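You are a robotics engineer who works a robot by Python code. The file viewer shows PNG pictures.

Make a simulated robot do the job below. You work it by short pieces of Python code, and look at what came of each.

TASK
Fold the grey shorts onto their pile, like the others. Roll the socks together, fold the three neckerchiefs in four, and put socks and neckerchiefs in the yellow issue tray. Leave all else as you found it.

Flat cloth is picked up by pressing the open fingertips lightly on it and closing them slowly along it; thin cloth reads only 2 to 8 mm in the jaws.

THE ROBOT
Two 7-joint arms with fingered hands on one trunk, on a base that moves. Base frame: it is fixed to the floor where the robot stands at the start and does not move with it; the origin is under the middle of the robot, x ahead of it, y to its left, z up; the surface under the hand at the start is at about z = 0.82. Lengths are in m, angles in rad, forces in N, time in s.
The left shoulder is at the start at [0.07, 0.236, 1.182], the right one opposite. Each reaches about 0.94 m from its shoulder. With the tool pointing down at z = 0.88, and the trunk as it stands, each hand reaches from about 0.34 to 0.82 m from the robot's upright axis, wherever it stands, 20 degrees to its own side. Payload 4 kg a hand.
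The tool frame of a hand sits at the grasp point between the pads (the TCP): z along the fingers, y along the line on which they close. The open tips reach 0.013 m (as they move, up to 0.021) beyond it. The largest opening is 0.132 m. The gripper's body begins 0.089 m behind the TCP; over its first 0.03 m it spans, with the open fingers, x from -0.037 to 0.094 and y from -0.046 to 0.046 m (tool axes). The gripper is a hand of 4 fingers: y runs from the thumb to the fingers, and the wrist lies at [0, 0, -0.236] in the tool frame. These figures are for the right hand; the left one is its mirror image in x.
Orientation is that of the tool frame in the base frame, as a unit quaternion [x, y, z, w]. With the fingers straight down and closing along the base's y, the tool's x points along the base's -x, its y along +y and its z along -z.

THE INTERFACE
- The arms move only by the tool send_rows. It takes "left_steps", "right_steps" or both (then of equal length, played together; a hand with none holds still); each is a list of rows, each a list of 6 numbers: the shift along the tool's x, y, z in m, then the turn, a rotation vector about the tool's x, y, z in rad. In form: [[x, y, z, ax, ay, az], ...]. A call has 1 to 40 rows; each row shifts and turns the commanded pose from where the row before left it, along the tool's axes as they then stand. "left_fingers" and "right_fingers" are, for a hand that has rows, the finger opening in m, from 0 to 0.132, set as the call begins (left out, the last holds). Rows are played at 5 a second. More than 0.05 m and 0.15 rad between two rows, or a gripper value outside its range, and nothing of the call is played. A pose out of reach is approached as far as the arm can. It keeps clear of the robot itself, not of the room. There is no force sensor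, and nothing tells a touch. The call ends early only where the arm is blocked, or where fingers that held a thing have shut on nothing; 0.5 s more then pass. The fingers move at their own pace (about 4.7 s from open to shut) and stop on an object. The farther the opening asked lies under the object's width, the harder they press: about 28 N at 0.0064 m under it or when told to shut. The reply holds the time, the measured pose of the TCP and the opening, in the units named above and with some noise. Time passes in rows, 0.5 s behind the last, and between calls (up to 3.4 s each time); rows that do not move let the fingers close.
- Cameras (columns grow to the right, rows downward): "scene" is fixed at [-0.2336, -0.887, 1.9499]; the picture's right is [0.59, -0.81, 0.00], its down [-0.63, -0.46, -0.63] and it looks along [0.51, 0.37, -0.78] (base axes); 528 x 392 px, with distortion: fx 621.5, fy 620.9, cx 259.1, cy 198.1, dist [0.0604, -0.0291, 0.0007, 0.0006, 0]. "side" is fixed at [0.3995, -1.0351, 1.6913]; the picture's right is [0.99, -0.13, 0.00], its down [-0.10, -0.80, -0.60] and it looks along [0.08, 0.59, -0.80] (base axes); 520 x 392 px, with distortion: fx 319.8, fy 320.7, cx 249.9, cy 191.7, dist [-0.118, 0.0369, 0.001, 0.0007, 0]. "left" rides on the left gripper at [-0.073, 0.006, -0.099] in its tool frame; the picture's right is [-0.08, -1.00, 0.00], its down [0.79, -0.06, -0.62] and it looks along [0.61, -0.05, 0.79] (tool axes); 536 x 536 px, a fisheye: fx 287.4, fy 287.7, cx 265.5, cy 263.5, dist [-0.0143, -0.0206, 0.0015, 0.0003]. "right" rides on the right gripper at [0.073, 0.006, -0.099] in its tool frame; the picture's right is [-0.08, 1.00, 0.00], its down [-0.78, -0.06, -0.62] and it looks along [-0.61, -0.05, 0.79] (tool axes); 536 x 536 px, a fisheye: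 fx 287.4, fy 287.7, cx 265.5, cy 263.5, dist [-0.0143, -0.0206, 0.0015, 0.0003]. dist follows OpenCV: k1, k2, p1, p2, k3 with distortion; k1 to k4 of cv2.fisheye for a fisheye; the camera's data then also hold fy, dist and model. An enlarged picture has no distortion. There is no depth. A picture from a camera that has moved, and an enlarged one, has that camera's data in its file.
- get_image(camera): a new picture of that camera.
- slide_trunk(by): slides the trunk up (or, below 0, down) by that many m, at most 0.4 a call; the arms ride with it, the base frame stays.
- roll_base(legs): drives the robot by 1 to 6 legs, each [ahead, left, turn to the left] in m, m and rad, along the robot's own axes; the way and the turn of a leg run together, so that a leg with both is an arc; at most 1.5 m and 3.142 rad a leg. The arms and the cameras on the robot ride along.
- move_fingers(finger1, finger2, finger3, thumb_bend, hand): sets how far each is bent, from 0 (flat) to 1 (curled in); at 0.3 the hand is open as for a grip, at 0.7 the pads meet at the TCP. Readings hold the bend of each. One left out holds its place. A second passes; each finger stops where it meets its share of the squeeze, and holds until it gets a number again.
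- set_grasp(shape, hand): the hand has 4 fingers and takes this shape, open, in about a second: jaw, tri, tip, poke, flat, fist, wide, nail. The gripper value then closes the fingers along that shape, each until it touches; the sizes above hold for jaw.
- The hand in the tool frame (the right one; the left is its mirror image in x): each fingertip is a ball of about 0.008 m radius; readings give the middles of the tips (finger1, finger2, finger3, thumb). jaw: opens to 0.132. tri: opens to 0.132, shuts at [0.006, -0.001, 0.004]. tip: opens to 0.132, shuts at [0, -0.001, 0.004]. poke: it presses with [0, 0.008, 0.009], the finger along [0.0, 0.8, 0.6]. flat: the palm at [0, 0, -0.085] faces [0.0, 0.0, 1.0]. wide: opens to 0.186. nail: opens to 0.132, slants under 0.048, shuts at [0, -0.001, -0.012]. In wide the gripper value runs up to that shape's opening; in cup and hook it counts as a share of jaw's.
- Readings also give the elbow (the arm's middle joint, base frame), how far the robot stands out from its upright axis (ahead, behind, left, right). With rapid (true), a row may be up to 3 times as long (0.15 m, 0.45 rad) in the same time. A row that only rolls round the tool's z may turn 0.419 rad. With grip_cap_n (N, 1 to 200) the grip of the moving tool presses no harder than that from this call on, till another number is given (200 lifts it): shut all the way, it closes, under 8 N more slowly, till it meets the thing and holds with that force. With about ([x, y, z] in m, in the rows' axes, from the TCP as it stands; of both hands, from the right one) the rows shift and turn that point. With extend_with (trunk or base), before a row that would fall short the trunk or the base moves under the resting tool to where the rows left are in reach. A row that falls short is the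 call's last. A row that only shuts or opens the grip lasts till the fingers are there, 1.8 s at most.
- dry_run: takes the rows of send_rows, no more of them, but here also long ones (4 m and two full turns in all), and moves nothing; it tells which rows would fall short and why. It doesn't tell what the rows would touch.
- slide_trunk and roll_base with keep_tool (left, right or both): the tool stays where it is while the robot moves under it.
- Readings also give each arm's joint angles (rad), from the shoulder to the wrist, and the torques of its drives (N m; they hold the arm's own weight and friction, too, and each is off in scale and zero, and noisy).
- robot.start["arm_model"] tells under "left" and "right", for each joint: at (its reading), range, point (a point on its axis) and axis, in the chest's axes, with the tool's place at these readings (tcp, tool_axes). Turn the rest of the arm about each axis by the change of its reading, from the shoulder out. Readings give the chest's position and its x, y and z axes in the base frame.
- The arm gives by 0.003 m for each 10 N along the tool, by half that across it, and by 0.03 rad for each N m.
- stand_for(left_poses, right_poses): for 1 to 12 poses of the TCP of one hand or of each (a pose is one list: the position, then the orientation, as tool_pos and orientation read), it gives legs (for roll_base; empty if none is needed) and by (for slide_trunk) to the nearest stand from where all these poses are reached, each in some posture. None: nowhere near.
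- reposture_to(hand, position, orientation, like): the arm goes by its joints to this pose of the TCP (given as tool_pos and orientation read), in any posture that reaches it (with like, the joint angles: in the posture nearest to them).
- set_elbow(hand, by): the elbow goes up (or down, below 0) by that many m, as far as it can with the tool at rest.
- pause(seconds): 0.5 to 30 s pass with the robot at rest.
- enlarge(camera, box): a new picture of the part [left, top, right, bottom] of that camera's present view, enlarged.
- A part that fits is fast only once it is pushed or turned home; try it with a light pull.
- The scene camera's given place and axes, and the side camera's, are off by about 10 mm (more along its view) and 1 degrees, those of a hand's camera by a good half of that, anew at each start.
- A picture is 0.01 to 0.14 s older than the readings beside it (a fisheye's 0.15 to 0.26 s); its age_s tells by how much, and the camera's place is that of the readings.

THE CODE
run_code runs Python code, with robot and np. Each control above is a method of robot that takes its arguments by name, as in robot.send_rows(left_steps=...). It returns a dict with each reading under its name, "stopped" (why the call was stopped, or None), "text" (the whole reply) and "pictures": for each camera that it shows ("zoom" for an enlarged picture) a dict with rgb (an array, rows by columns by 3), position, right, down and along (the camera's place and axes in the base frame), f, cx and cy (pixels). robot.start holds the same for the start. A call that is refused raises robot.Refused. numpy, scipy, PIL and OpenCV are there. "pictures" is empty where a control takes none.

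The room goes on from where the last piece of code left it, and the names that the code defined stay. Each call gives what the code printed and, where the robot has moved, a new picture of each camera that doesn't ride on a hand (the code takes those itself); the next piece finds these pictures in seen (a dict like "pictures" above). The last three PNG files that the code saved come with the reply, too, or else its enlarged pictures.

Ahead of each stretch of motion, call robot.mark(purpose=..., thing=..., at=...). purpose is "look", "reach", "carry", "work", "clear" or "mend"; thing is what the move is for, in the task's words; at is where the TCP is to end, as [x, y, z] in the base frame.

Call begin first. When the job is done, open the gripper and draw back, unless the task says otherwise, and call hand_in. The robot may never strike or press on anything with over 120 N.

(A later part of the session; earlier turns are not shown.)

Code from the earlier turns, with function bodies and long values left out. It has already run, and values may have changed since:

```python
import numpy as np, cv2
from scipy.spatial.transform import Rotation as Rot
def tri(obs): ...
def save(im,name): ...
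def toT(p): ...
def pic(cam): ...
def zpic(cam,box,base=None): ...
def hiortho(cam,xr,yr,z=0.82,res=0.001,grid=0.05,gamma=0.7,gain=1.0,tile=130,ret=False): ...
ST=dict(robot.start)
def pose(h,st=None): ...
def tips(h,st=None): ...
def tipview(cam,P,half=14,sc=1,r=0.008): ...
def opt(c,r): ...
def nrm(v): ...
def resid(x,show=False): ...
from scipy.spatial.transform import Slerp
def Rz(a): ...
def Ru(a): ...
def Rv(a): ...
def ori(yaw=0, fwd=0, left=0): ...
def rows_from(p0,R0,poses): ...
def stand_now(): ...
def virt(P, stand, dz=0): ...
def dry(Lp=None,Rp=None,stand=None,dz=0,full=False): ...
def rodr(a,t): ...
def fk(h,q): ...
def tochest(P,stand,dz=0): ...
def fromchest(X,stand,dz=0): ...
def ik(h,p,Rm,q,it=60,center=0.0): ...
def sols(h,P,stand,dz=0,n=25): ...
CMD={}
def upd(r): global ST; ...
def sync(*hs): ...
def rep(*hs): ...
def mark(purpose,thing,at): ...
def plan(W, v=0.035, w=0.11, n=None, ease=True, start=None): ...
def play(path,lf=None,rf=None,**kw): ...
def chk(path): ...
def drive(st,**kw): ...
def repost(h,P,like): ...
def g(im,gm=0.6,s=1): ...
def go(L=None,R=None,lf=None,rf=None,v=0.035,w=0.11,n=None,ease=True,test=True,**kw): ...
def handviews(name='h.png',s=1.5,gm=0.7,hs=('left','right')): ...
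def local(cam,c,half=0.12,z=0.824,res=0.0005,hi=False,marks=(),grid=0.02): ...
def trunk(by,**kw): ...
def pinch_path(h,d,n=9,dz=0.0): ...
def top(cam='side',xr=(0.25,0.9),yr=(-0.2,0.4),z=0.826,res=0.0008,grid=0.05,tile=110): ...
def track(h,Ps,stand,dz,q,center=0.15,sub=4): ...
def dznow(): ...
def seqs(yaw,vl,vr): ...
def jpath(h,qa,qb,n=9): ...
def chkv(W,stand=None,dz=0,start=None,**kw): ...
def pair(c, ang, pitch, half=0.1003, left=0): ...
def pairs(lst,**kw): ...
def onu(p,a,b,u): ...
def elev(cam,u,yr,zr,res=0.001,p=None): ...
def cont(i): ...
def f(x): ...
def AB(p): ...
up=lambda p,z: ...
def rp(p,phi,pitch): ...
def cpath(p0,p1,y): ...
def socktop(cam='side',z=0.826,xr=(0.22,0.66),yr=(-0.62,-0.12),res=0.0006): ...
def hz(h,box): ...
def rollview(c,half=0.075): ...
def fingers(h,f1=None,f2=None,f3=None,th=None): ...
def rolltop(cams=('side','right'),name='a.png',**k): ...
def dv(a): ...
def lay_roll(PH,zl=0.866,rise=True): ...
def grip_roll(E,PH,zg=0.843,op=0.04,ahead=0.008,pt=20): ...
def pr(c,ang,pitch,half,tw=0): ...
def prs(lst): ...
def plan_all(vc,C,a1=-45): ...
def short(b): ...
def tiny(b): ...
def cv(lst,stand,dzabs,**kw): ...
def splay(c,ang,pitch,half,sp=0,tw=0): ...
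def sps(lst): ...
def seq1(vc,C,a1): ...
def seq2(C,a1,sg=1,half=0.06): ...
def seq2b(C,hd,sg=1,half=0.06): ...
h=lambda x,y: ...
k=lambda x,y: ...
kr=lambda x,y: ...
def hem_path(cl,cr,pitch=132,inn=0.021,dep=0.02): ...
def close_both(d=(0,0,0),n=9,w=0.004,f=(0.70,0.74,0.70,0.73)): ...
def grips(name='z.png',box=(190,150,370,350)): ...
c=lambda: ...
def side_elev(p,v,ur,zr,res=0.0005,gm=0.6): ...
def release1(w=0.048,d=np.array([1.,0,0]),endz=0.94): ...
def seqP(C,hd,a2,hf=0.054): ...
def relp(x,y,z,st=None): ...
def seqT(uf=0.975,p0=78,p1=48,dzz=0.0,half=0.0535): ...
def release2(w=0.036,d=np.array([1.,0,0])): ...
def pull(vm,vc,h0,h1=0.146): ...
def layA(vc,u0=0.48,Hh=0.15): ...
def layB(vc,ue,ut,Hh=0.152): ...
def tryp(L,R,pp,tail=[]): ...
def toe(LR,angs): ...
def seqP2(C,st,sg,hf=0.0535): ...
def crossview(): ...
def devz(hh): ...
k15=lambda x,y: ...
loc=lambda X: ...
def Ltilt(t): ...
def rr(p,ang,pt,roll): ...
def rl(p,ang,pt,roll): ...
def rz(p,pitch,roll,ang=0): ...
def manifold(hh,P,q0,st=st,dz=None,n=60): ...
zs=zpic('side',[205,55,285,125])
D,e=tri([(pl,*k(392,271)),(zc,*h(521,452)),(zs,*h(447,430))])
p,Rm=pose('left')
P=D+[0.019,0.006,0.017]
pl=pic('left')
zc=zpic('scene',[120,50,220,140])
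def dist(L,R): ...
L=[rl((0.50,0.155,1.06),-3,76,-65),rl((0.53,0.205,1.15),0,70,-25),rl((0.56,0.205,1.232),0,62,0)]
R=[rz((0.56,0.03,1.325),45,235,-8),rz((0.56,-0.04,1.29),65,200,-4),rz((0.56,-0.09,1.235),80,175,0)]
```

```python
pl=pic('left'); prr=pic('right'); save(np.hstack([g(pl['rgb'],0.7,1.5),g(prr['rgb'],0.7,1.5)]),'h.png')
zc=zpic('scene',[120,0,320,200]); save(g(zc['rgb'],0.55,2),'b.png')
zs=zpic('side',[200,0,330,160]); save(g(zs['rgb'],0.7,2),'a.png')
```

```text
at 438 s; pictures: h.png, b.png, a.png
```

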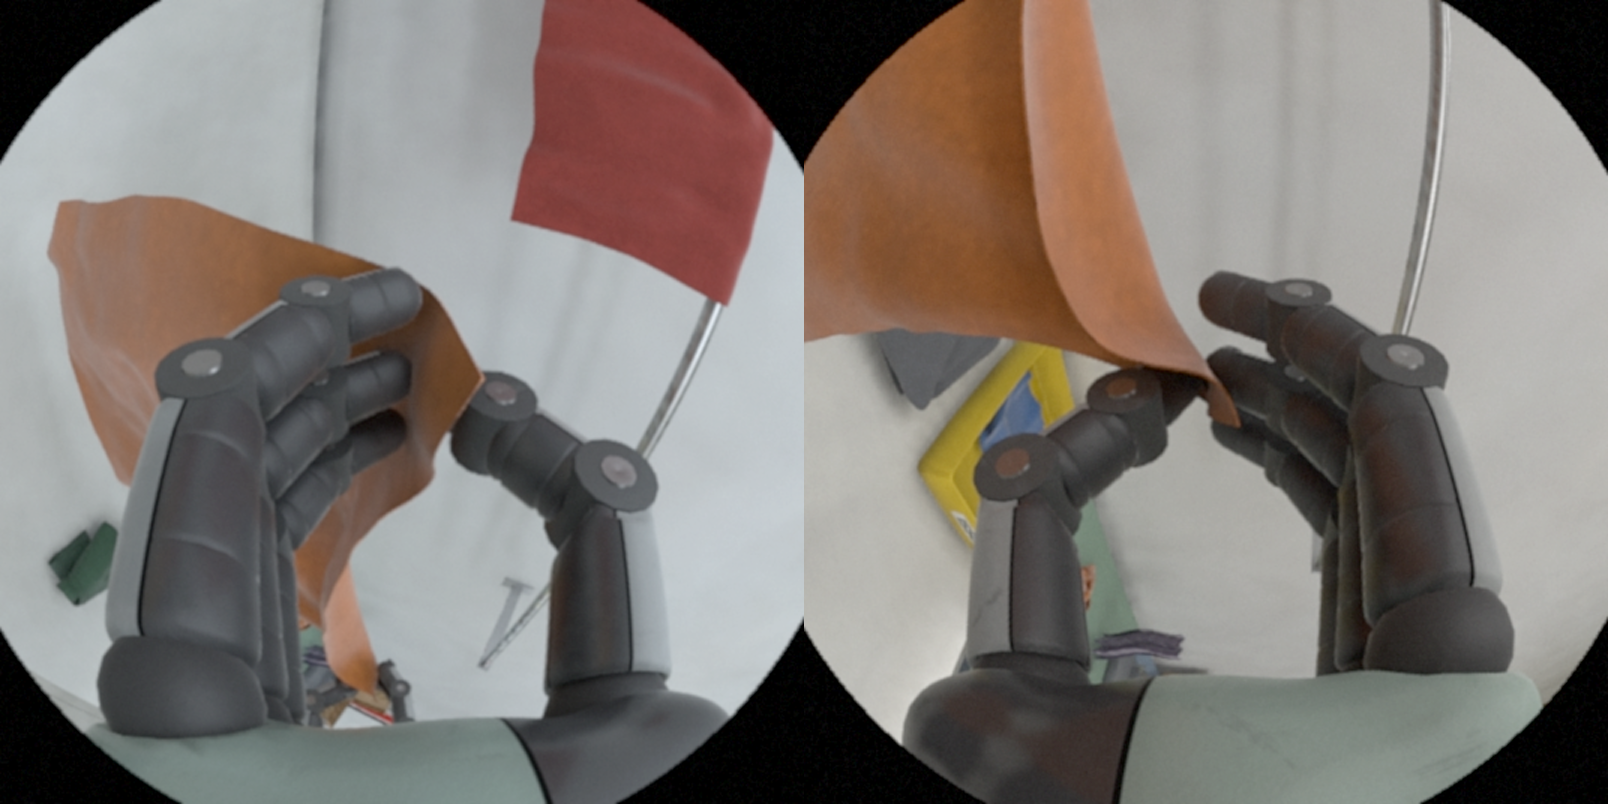

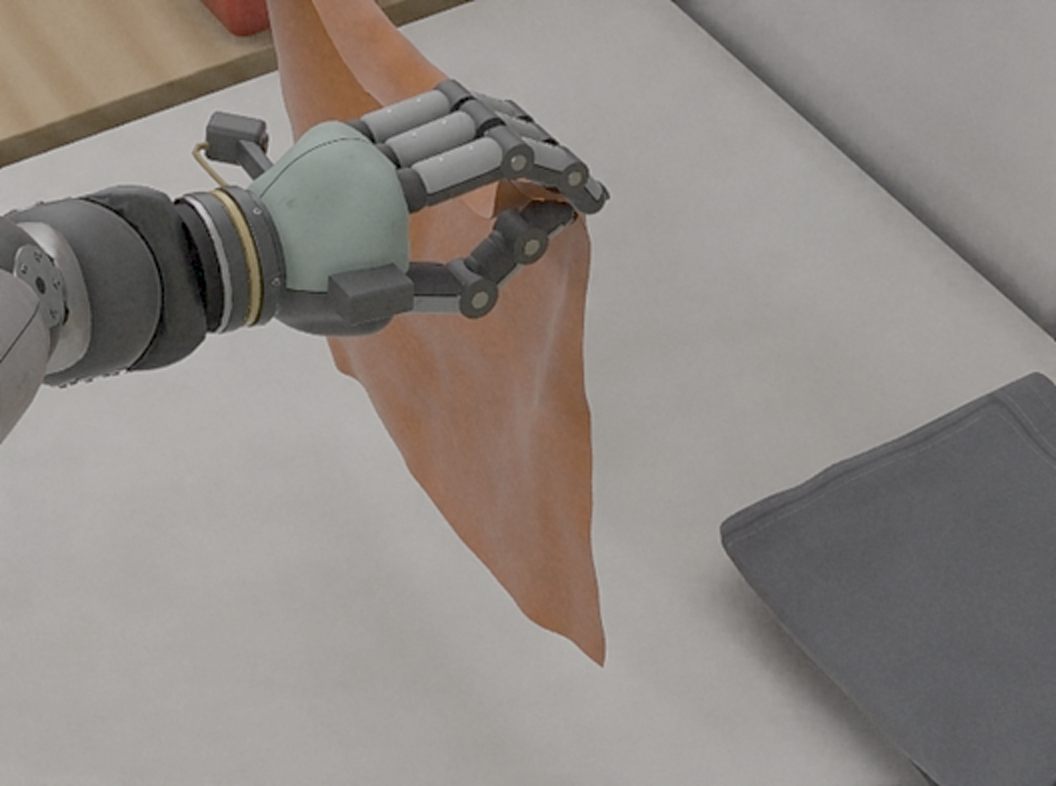

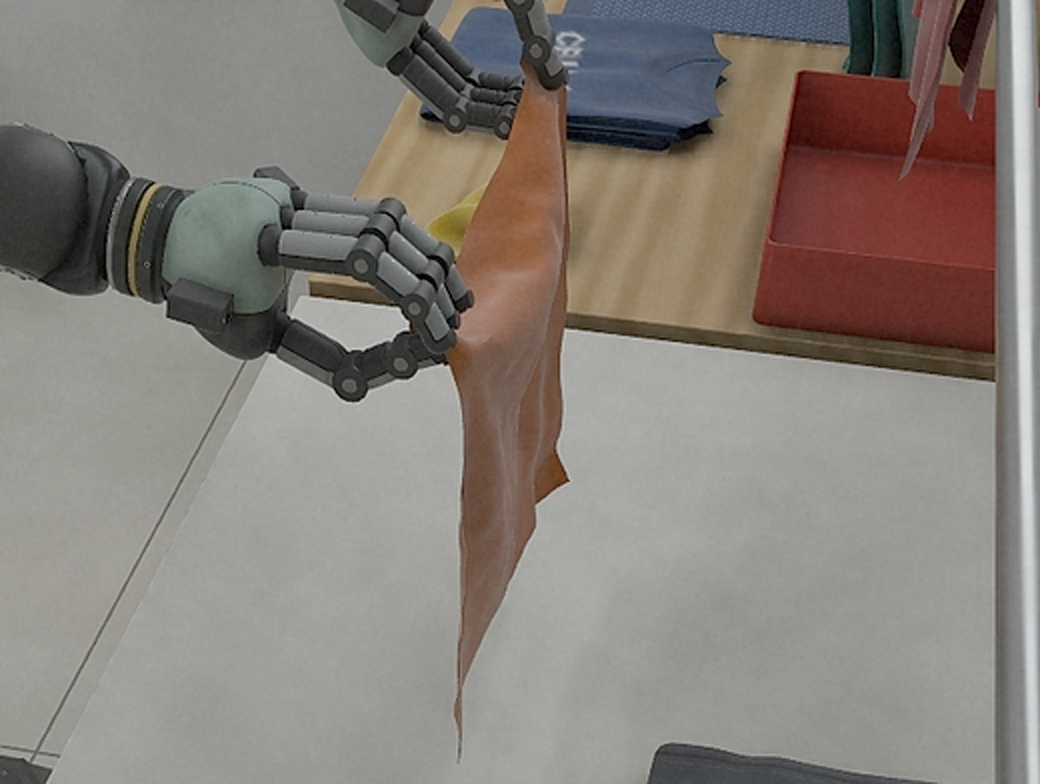

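```python
print('BR',tri([(zc,*h(603,666)),(zs,*h(459,764))]),'BL',tri([(zs,*h(569,481)),(pl,*k(60,201))]),tri([(zc,*h(338,372)),(pl,*k(48,253))]))
print('TL',tri([(zs,*h(523,58)),(pl,*k(482,378))]))
grips()
def prR(lst,roll=172):
    L,R=prs(lst); return L,[(p,Rm@Rz(roll)) for p,Rm in R]
for vc,u0,roll in ((0.065,0.44,172),(0.065,0.40,172),(0.075,0.42,165)):
    A=[((u0+0.06,vc-0.005,1.215),0,52,0.155)]+layA(vc,u0,0.158)+layB(vc,u0-0.015,u0+0.195,0.158)+[((u0-0.03,vc,0.935),0,40,0.158)]
    print(vc,u0,roll,cv(prR(A,roll),tuple(stand_now()),dznow(),v=0.03,w=0.11))
```

```text
BR (array([ 0.576, -0.112,  0.906]), [0.0003842356832582058, 0.00038423568325808]) BL (array([0.593, 0.232, 0.902]), [0.0018299593124394395, 0.0018299593124396106]) (array([0.571, 0.192, 0.899]), [0.0015640679596353368, 0.001564067959635253])
TL (array([0.546, 0.218, 1.248]), [0.006224347093695505, 0.006224347093695404])
0.065 0.44 172 ['OK']
0.065 0.4 172 ['OK']
0.075 0.42 165 ['OK']
at 438 s; pictures: scene, side, z.png
```

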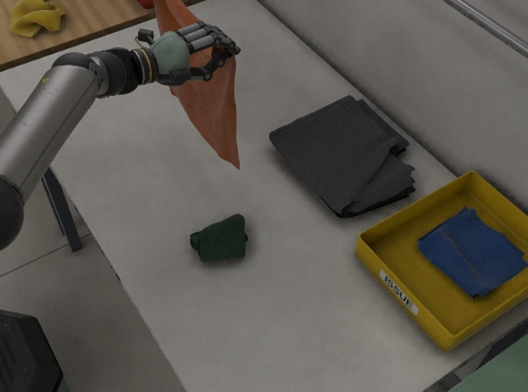

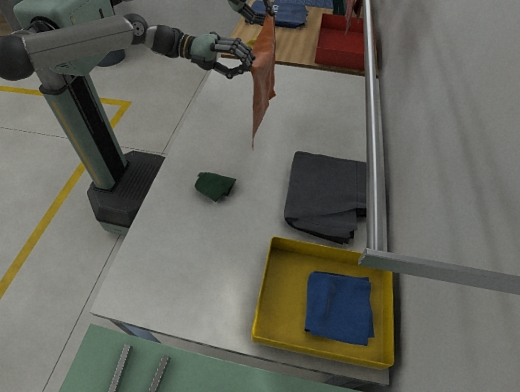

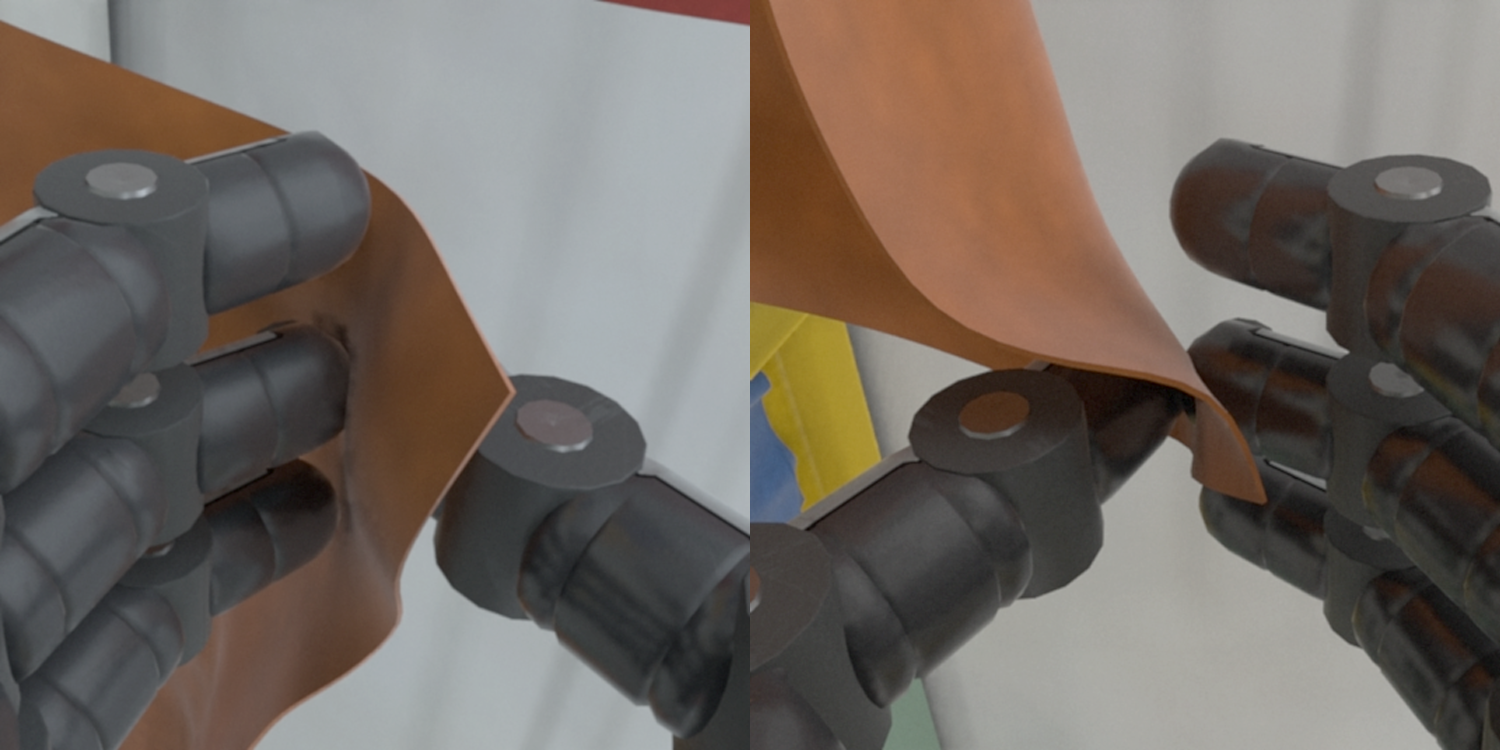

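```python
vc=0.068; u0=0.44
A=[((0.49,vc-0.005,1.21),0,50,0.154)]+layA(vc,u0,0.156)
mark('mend','orange neckerchief',A[-1][0])
go(*prR(A),v=0.024,w=0.10); rep(); handviews()
save(np.hstack([hiortho('side',(0.36,0.68),(-0.16,0.30),0.823,0.0006,ret=True),hiortho('scene',(0.36,0.68),(-0.16,0.30),0.823,0.0006,ret=True)]),'o.png')
```

```text
left p [0.636 0.225 0.982] dev [1.2 0.7 0.2] rot [ 0.    -0.001  0.004] w 0.0135 q [ 1.78  0.07 -2.    0.83 -0.93 -0.06 -0.73] elb [0.2  0.38 1.27]
right p [ 0.635 -0.088  0.983] dev [-0.2 -0.4  0.5] rot [0.005 0.002 0.002] w 0.0139 q [ 1.84  0.41 -2.09  1.04 -0.81 -0.    2.16] elb [ 0.18 -0.2   1.28]
at 443 s; pictures: scene, side, h.png, o.png
```

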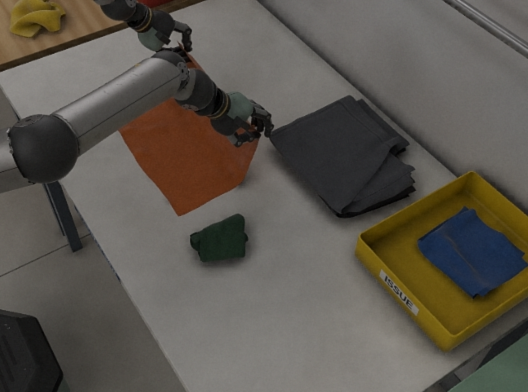

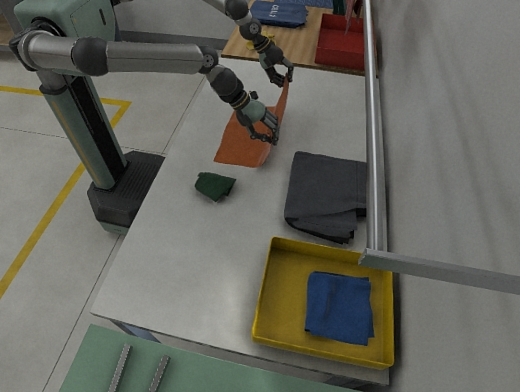

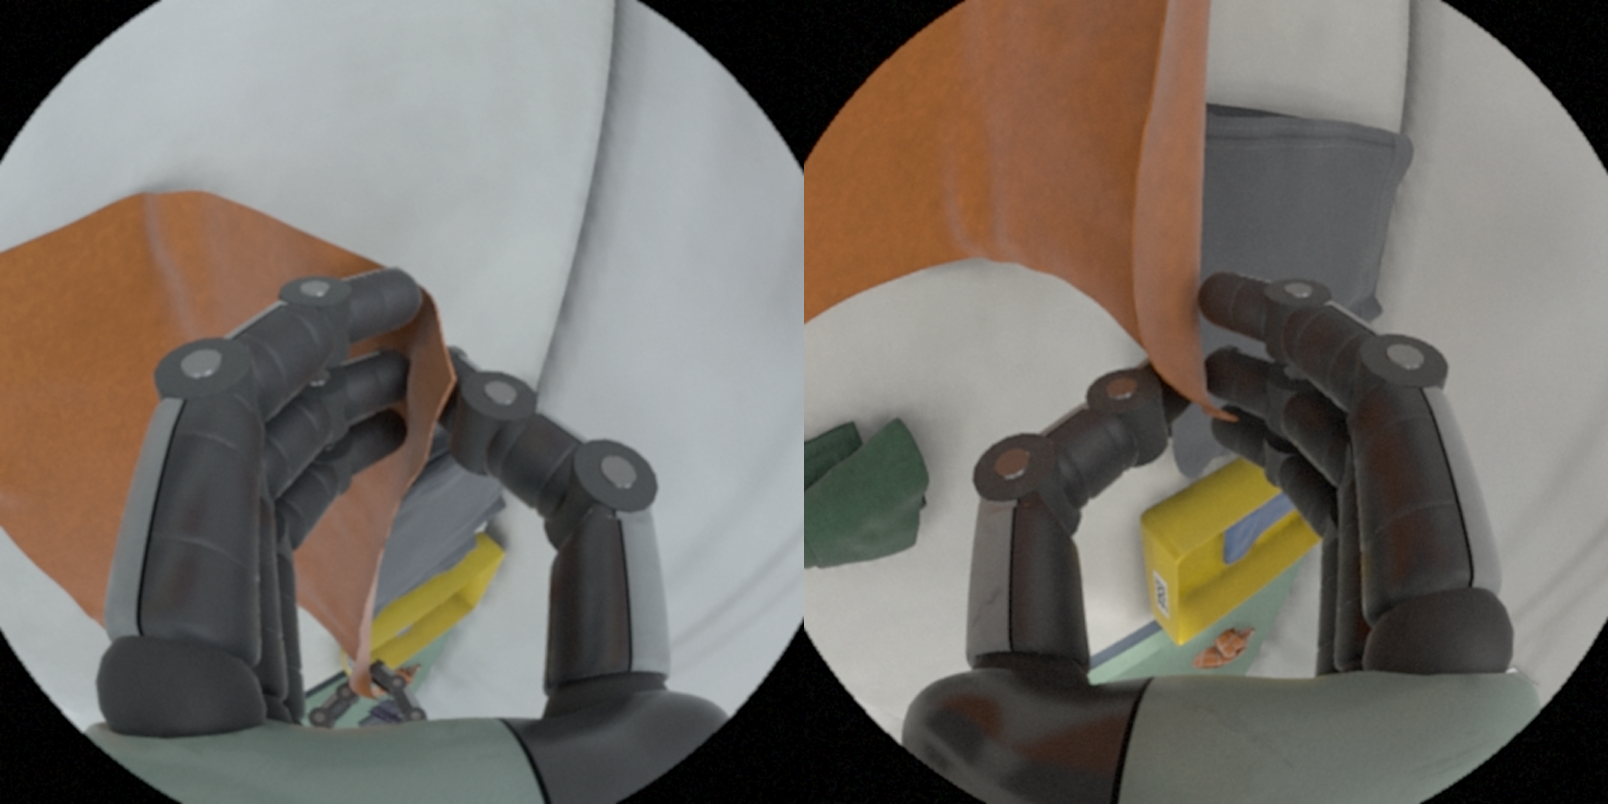

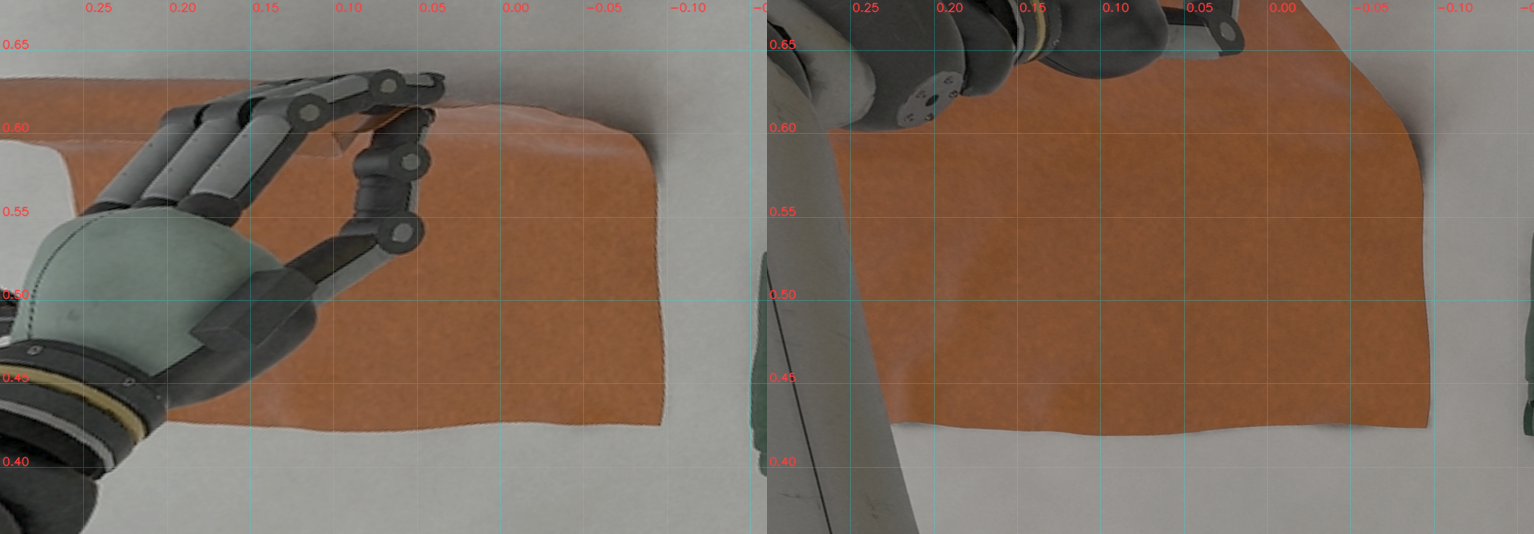

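```python
vc=0.074
Bk=layB(vc,0.429,0.635,0.157); Bk[0]=((Bk[0][0][0],vc-0.003,Bk[0][0][2]),)+Bk[0][1:]
L,R=prR(Bk)
L=[(p+[0.004*i/4,0,0],Rm) for i,(p,Rm) in enumerate(L)]; R=[(p-[0.004*i/4,0,-0.002*i/4],Rm) for i,(p,Rm) in enumerate(R)]
mark('mend','orange neckerchief',Bk[-1][0])
go(L,R,v=0.022,w=0.10); rep(); handviews()
save(np.hstack([hiortho('side',(0.36,0.68),(-0.16,0.30),0.825,0.0006,ret=True),hiortho('scene',(0.36,0.68),(-0.16,0.30),0.825,0.0006,ret=True)]),'o.png')
```

```text
left p [0.463 0.232 0.852] dev [ 0.4  0.5 -0.4] rot [0.002 0.002 0.001] w 0.0133 q [ 1.69  0.36 -2.05  1.67 -0.92 -0.61 -0.32] elb [0.19 0.48 1.23]
right p [ 0.454 -0.084  0.854] dev [-1.3 -0.7  0.1] rot [0.004 0.005 0.005] w 0.0139 q [ 1.74  0.77 -2.13  1.84 -0.7  -0.58  2.34] elb [ 0.13 -0.31  1.23]
at 447 s; pictures: scene, side, h.png, o.png
```

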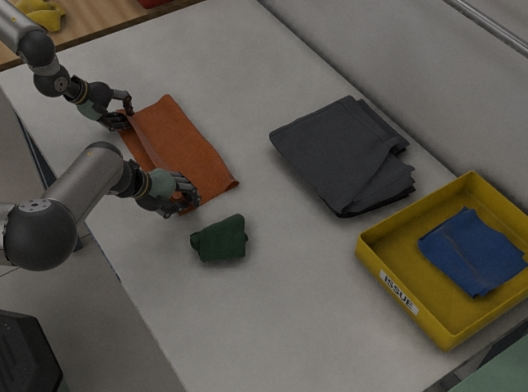

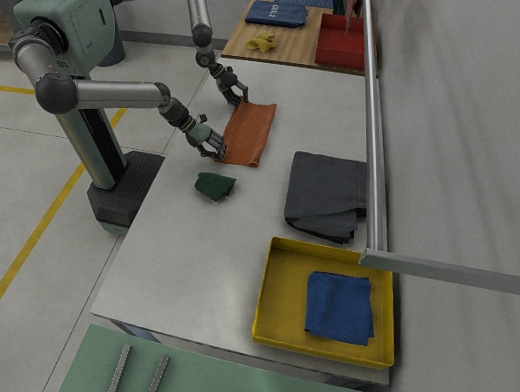

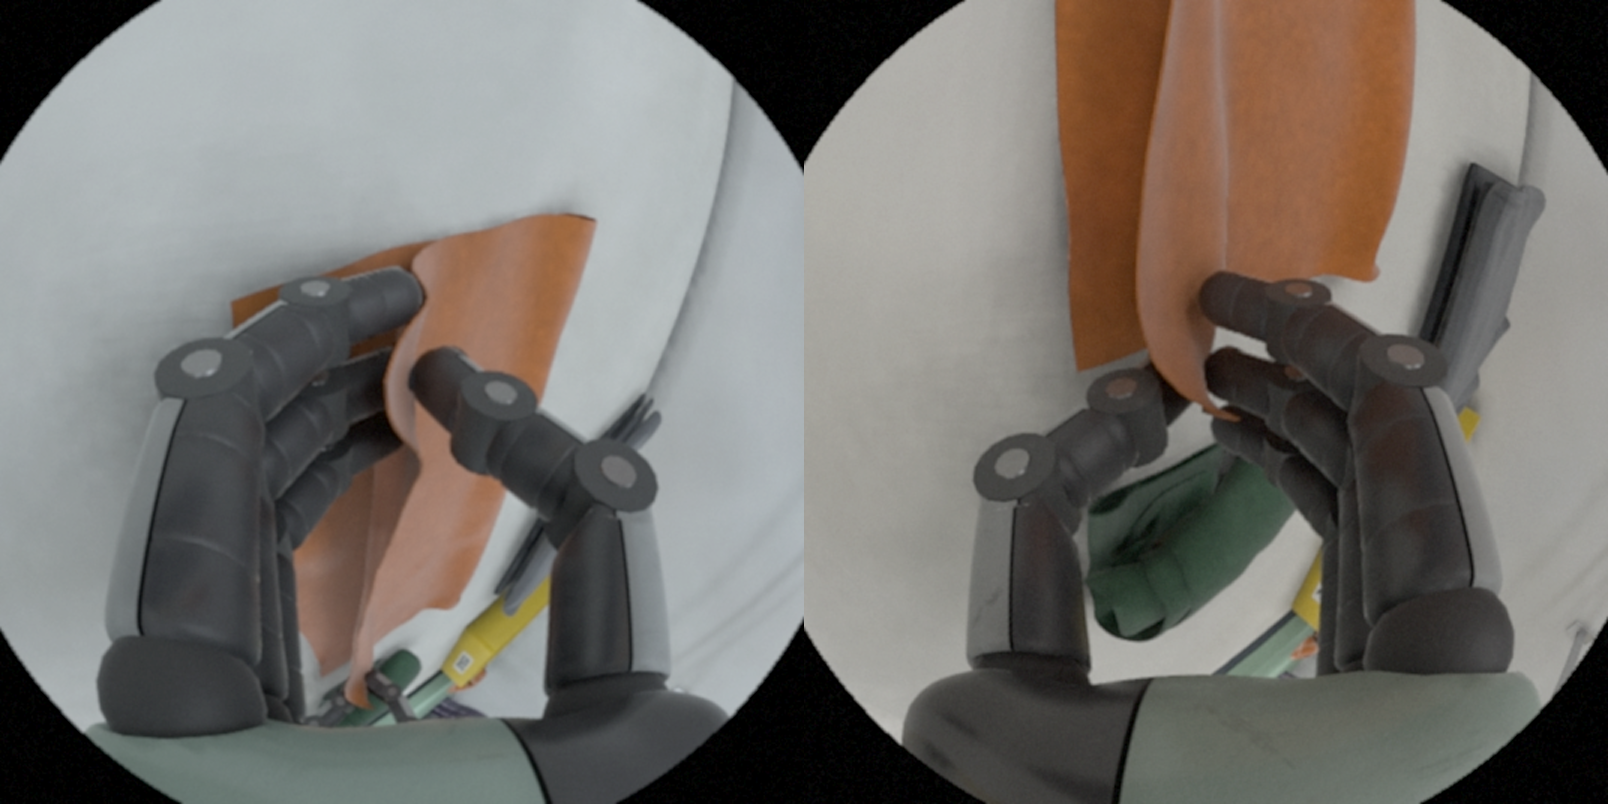

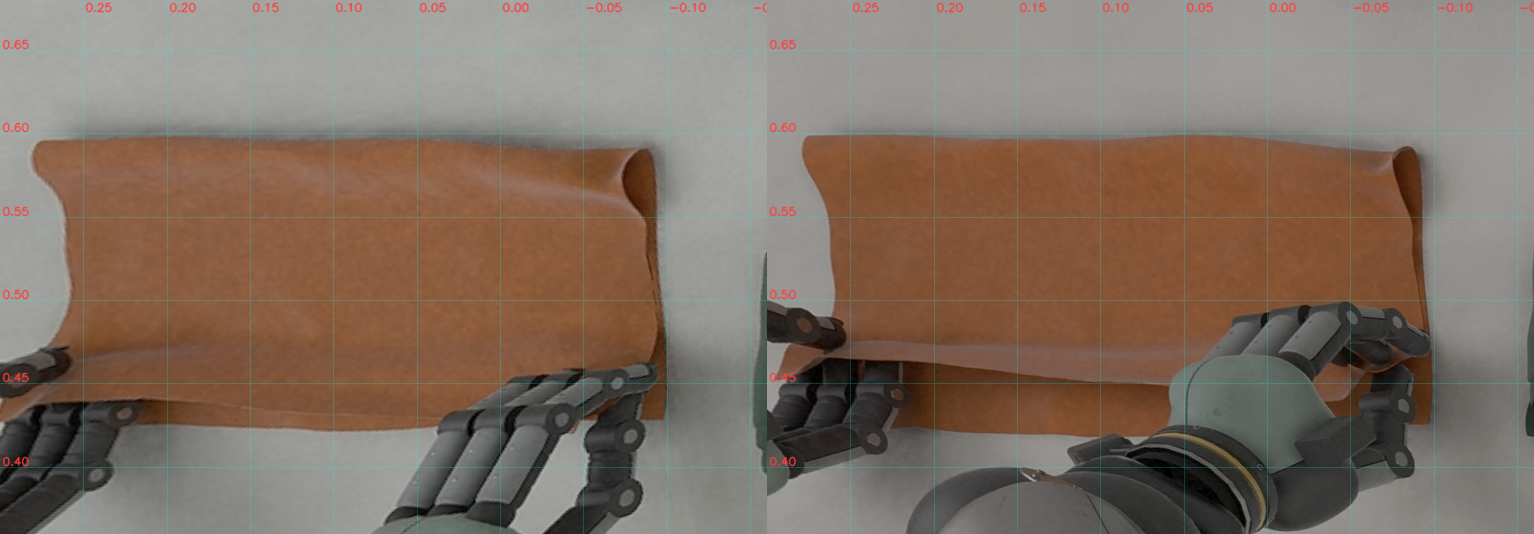

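```python
import inspect
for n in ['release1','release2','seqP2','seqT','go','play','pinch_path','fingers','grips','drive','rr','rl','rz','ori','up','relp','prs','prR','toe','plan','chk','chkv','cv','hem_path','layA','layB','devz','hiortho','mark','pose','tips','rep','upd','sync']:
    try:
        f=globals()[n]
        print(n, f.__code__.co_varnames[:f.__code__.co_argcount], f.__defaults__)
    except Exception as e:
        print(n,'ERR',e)
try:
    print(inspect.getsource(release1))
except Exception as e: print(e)
rep()
```

```text
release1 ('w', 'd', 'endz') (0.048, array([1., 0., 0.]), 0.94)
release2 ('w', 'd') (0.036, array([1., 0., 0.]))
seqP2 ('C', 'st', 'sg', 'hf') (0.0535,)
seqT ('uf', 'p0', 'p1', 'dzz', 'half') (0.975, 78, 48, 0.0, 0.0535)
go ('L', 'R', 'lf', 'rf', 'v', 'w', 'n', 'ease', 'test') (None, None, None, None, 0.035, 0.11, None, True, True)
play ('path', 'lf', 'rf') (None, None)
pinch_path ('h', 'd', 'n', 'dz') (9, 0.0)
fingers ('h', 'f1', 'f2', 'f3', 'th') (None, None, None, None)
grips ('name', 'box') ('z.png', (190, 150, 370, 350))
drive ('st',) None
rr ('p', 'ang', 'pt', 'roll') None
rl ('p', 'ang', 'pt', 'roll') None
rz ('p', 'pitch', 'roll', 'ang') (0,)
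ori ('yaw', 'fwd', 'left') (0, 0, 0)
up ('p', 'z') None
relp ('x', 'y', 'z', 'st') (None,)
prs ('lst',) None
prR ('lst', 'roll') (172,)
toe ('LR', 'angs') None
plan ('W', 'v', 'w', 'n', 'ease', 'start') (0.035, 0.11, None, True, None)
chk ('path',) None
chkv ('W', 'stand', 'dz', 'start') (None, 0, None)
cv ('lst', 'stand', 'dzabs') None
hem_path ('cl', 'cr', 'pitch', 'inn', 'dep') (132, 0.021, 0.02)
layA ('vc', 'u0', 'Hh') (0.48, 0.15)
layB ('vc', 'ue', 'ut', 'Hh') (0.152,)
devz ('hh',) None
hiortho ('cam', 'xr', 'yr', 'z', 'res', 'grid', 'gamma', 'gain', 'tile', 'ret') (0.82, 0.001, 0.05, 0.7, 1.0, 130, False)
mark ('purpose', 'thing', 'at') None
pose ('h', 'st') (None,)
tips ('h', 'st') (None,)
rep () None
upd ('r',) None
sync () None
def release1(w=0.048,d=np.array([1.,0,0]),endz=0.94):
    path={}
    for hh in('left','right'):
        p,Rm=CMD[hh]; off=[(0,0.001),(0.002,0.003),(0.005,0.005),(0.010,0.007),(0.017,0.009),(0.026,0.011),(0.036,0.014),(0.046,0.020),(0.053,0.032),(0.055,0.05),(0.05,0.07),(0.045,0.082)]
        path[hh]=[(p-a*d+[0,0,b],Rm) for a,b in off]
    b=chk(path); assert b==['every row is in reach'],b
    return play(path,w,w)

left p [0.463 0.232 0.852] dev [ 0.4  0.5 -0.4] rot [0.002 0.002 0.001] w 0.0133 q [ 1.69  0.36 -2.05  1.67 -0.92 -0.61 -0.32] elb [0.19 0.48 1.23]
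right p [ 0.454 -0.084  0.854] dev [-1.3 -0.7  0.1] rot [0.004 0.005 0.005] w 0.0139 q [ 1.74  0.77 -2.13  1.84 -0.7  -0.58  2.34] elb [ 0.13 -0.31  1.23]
at 447 s; pictures: none, as the robot has not moved
```

```python
im=hiortho('side',(0.30,0.75),(-0.2,0.35),z=0.825,res=0.0008)
save(im,'a.png')
```

```text
at 447 s; pictures: a.png
```

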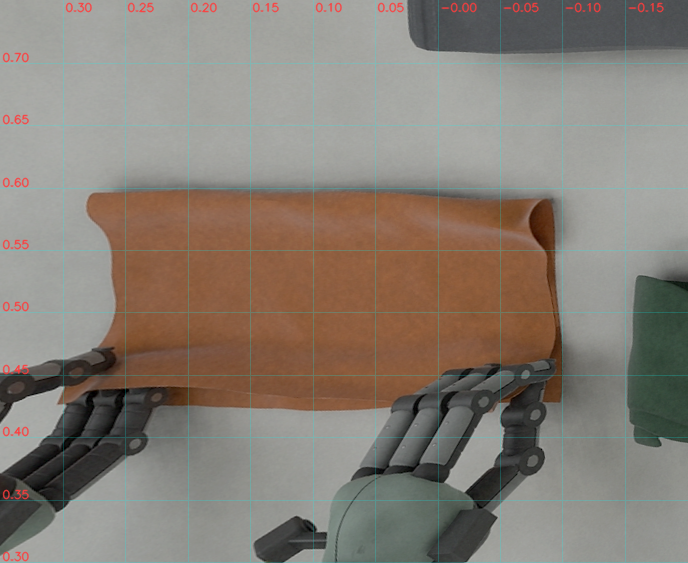

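```python
mark('clear','orange neckerchief',CMD['right'][0]+[-0.045,0,0.082])
r=release1(); rep()
im=hiortho('side',(0.30,0.75),(-0.2,0.35),z=0.825,res=0.0008)
save(im,'a.png')
```

```text
left p [0.419 0.231 0.934] dev [1.3 0.2 0. ] rot [0.004 0.001 0.002] w 0.0475 q [ 1.85  0.4  -1.97  1.9  -1.15 -0.55 -0.11] elb [0.18 0.49 1.29]
right p [ 0.409 -0.084  0.936] dev [-1.2 -0.9 -0.1] rot [0.001 0.002 0.002] w 0.0479 q [ 1.91  0.86 -2.06  2.07 -0.96 -0.55  2.52] elb [ 0.1  -0.33  1.27]
at 450 s; pictures: scene, side, a.png
```

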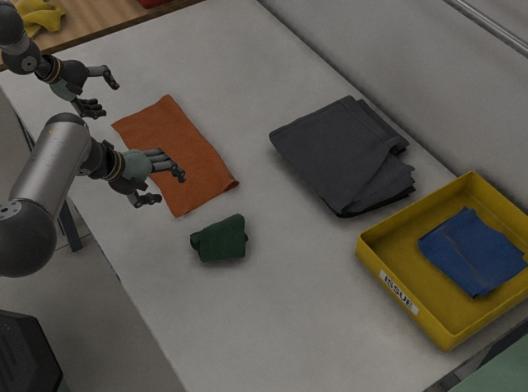

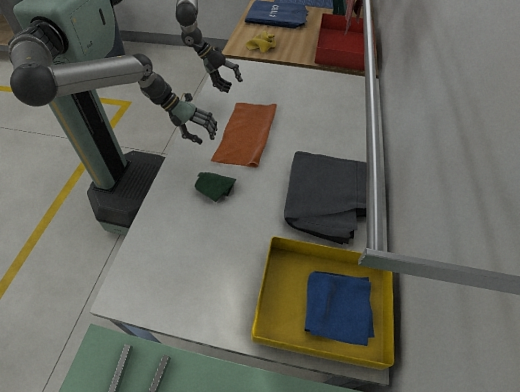

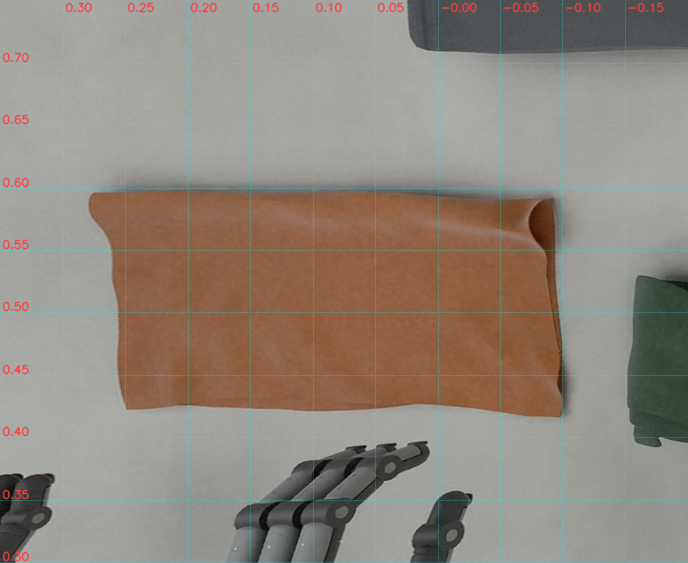

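```python
print(np.round(ST['left_fingertips'],4)); print(np.round(ST['right_fingertips'],4))
C=np.array([0.508,0.080,0.82]); hd=34
st=tuple(np.r_[(C-Rz(hd)@[0.555,-0.122,0])[:2],hd]); print(st)
dn,lift=seqP2(C,st,+1,hf=0.056)
s0=stand_now()
def ride(P,s0,s1):
    p,Rm=P; M=Rz(s1[2]-s0[2]); return (M@(p-[s0[0],s0[1],0])+[s1[0],s1[1],0],M@Rm)
L0=ride(CMD['left'],s0,st); R0=ride(CMD['right'],s0,st); print(L0[0],R0[0])
def way_in(L0,R0,dn):
    Ld,Rd=prs(dn)
    L=[];R=[]
    R0u=R0[1]@Rz(-172)
    for a,roll,lift_ in ((0.25,115,0.012),(0.6,57,0.012)):
        sl=lambda A,Bm:Slerp([0,1],Rot.from_matrix([A,Bm]))(a).as_matrix()
        L.append((L0[0]+(Ld[0][0]-L0[0])*a+[0,0,lift_],sl(L0[1],Ld[0][1])))
        R.append((R0[0]+(Rd[0][0]-R0[0])*a+[0,0,lift_],sl(R0u,Rd[0][1])@Rz(roll)))
    return L+Ld,R+Rd
Lw,Rw=way_in(L0,R0,dn)
print(cv((Lw,Rw),st,dznow()))
Ll,Rl=prs(lift)
print(cv((Lw+Ll,Rw+Rl),st,dznow()))
```

```text
[[-0.022  0.031  0.005]
 [ 0.     0.033  0.005]
 [ 0.023  0.032  0.005]
 [ 0.001 -0.033  0.004]]
[[ 0.023  0.032  0.006]
 [ 0.     0.032  0.005]
 [-0.023  0.032  0.005]
 [-0.001 -0.034  0.004]]
(np.float64(-0.020337386991479245), np.float64(-0.12920947757454948), np.float64(34.0))
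[0.455 0.289 0.934] [0.623 0.023 0.936]
['OK']
['OK']
at 450 s; pictures: scene, side
```

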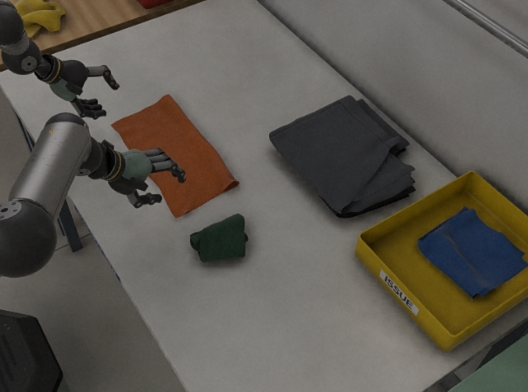

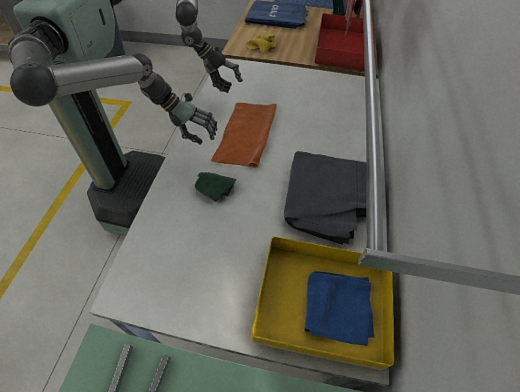

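```python
mark('reach','orange neckerchief',C+[0.056,0,0.014])
keepR={hh:CMD[hh] for hh in CMD}; s0=stand_now()
drive(st); rep()
Lw,Rw=way_in(CMD['left'],CMD['right'],dn)
Lw[-1]=(up(Lw[-1][0],0.856),Lw[-1][1]); Rw[-1]=(up(Rw[-1][0],0.856)+[0,0.004,0],Rw[-1][1])
r=go(Lw,Rw,0.072,0.072,v=0.04,w=0.14); rep()
im=hiortho('side',(0.30,0.75),(-0.2,0.35),z=0.825,res=0.0008)
save(im,'a.png')
```

```text
stand [-0.024 -0.13  34.066]
left p [0.455 0.29  0.932] dev [0. 0. 0.] rot [0. 0. 0.] w 0.0475 q [ 1.85  0.4  -1.97  1.91 -1.15 -0.55 -0.1 ] elb [0.11 0.37 1.29]
right p [0.623 0.024 0.935] dev [0. 0. 0.] rot [0. 0. 0.] w 0.0479 q [ 1.91  0.86 -2.05  2.07 -0.97 -0.55  2.52] elb [ 0.5  -0.36  1.27]
left p [0.451 0.08  0.857] dev [-1.3  0.2  1.2] rot [-0.002 -0.     0.001] w 0.0709 q [ 1.81 -0.13 -2.03  1.39 -1.13  0.31  0.95] elb [0.22 0.23 1.27]
right p [0.562 0.084 0.856] dev [-1.6 -0.1  0.1] rot [-0.004 -0.001  0.003] w 0.0713 q [ 1.86  0.32 -2.21  1.43 -1.07  0.34 -1.45] elb [ 0.49 -0.17  1.29]
at 458 s; pictures: scene, side, a.png
```

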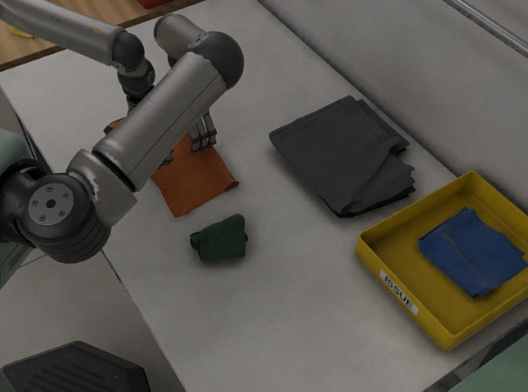

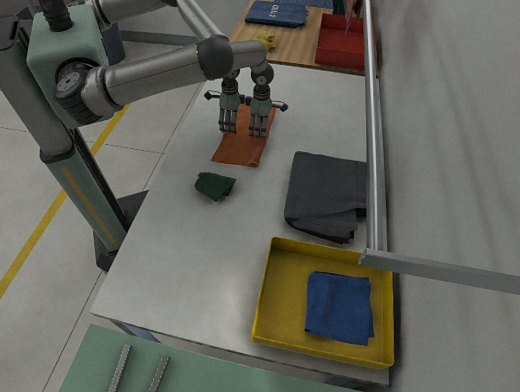

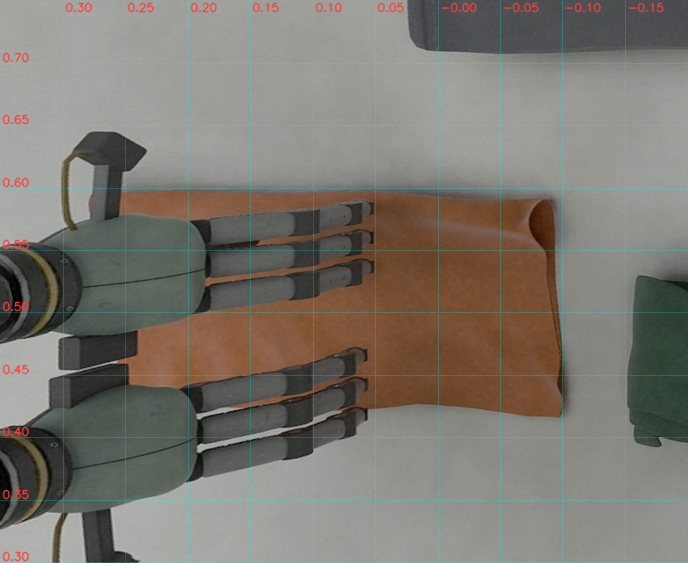

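```python
handviews('h.png')
a=hiortho('left',(0.36,0.66),(-0.13,0.30),z=0.824,res=0.0008); b=hiortho('right',(0.36,0.66),(-0.13,0.30),z=0.824,res=0.0008)
save(np.hstack([a,b]),'b.png')
print(tips('left').round(4)); print(tips('right').round(4))
```

```text
[[0.428 0.037 0.853]
 [0.451 0.037 0.852]
 [0.474 0.037 0.853]
 [0.45  0.126 0.853]]
[[0.586 0.041 0.851]
 [0.563 0.041 0.851]
 [0.539 0.04  0.851]
 [0.561 0.129 0.852]]
at 458 s; pictures: h.png, b.png
```

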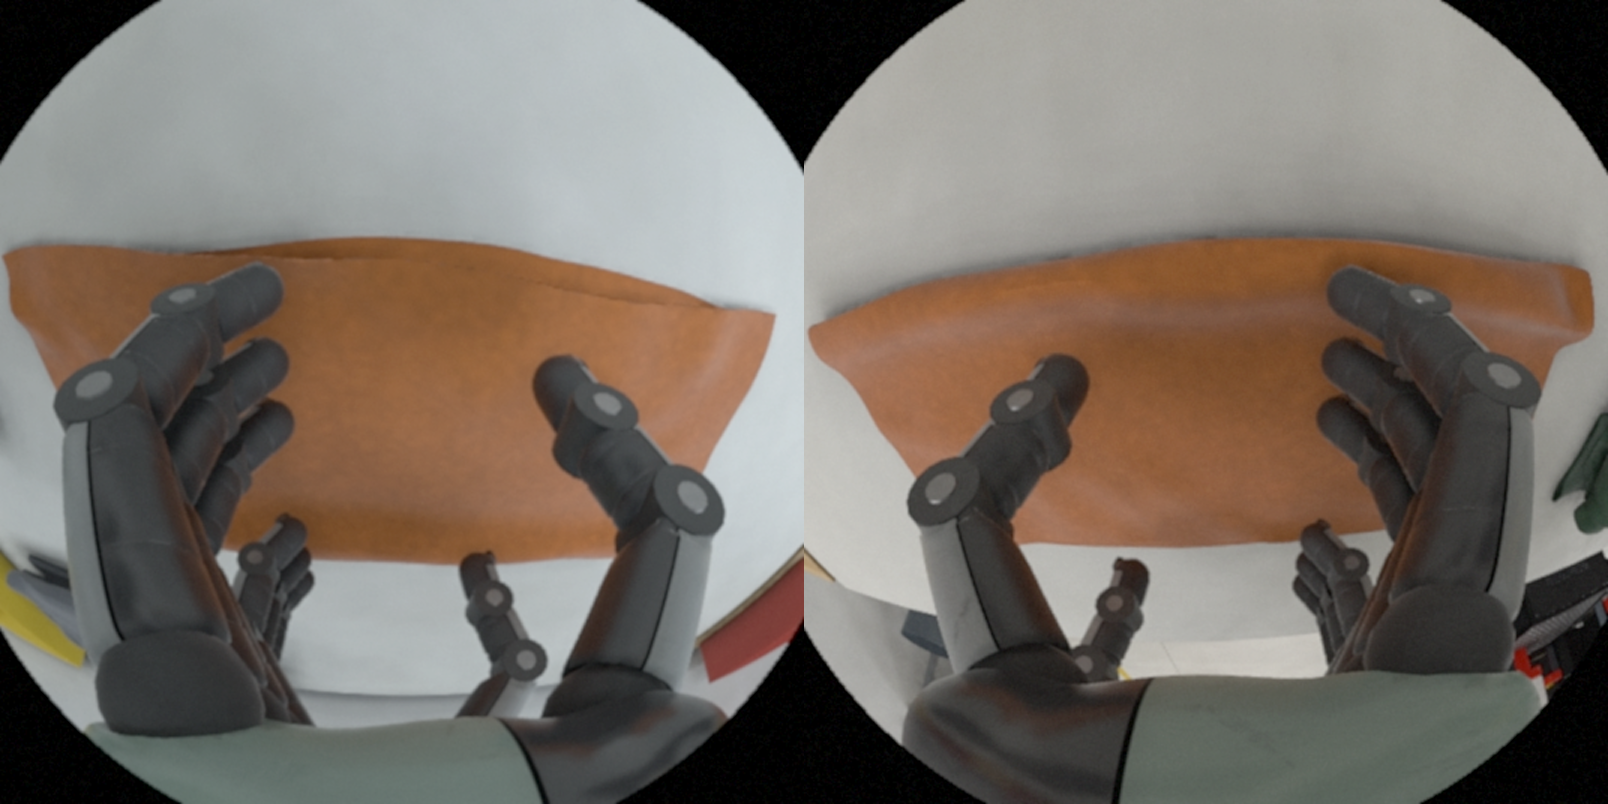

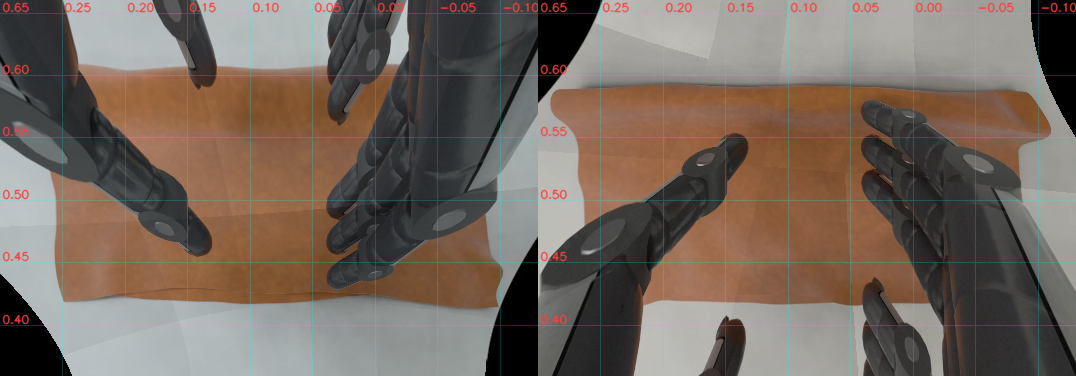

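```python
pl,Rl=CMD['left']; pr_,Rr=CMD['right']
r=go([(up(pl+[0.005,-0.001,0],0.843),Rl),(up(pl+[0.005,-0.001,0],0.832),Rl)],[(up(pr_+[0.005,0,0],0.845),Rr),(up(pr_+[0.005,0,0],0.834),Rr)],n=4); rep()
print(tips('left').round(4)); print(tips('right').round(4))
handviews('h.png')
```

```text
left p [0.456 0.079 0.834] dev [-0.9 -0.1  2.2] rot [-0.006 -0.001  0.001] w 0.0707 q [ 1.76 -0.16 -2.05  1.34 -1.1   0.3   0.92] elb [0.23 0.22 1.26]
right p [0.568 0.084 0.836] dev [-1.  -0.3  2.2] rot [-0.008  0.001  0.003] w 0.0713 q [ 1.82  0.31 -2.22  1.38 -1.05  0.33 -1.47] elb [ 0.49 -0.17  1.27]
[[0.433 0.036 0.83 ]
 [0.456 0.036 0.83 ]
 [0.479 0.036 0.83 ]
 [0.455 0.125 0.829]]
[[0.592 0.041 0.831]
 [0.568 0.041 0.832]
 [0.545 0.04  0.831]
 [0.567 0.129 0.832]]
at 460 s; pictures: scene, side, h.png
```

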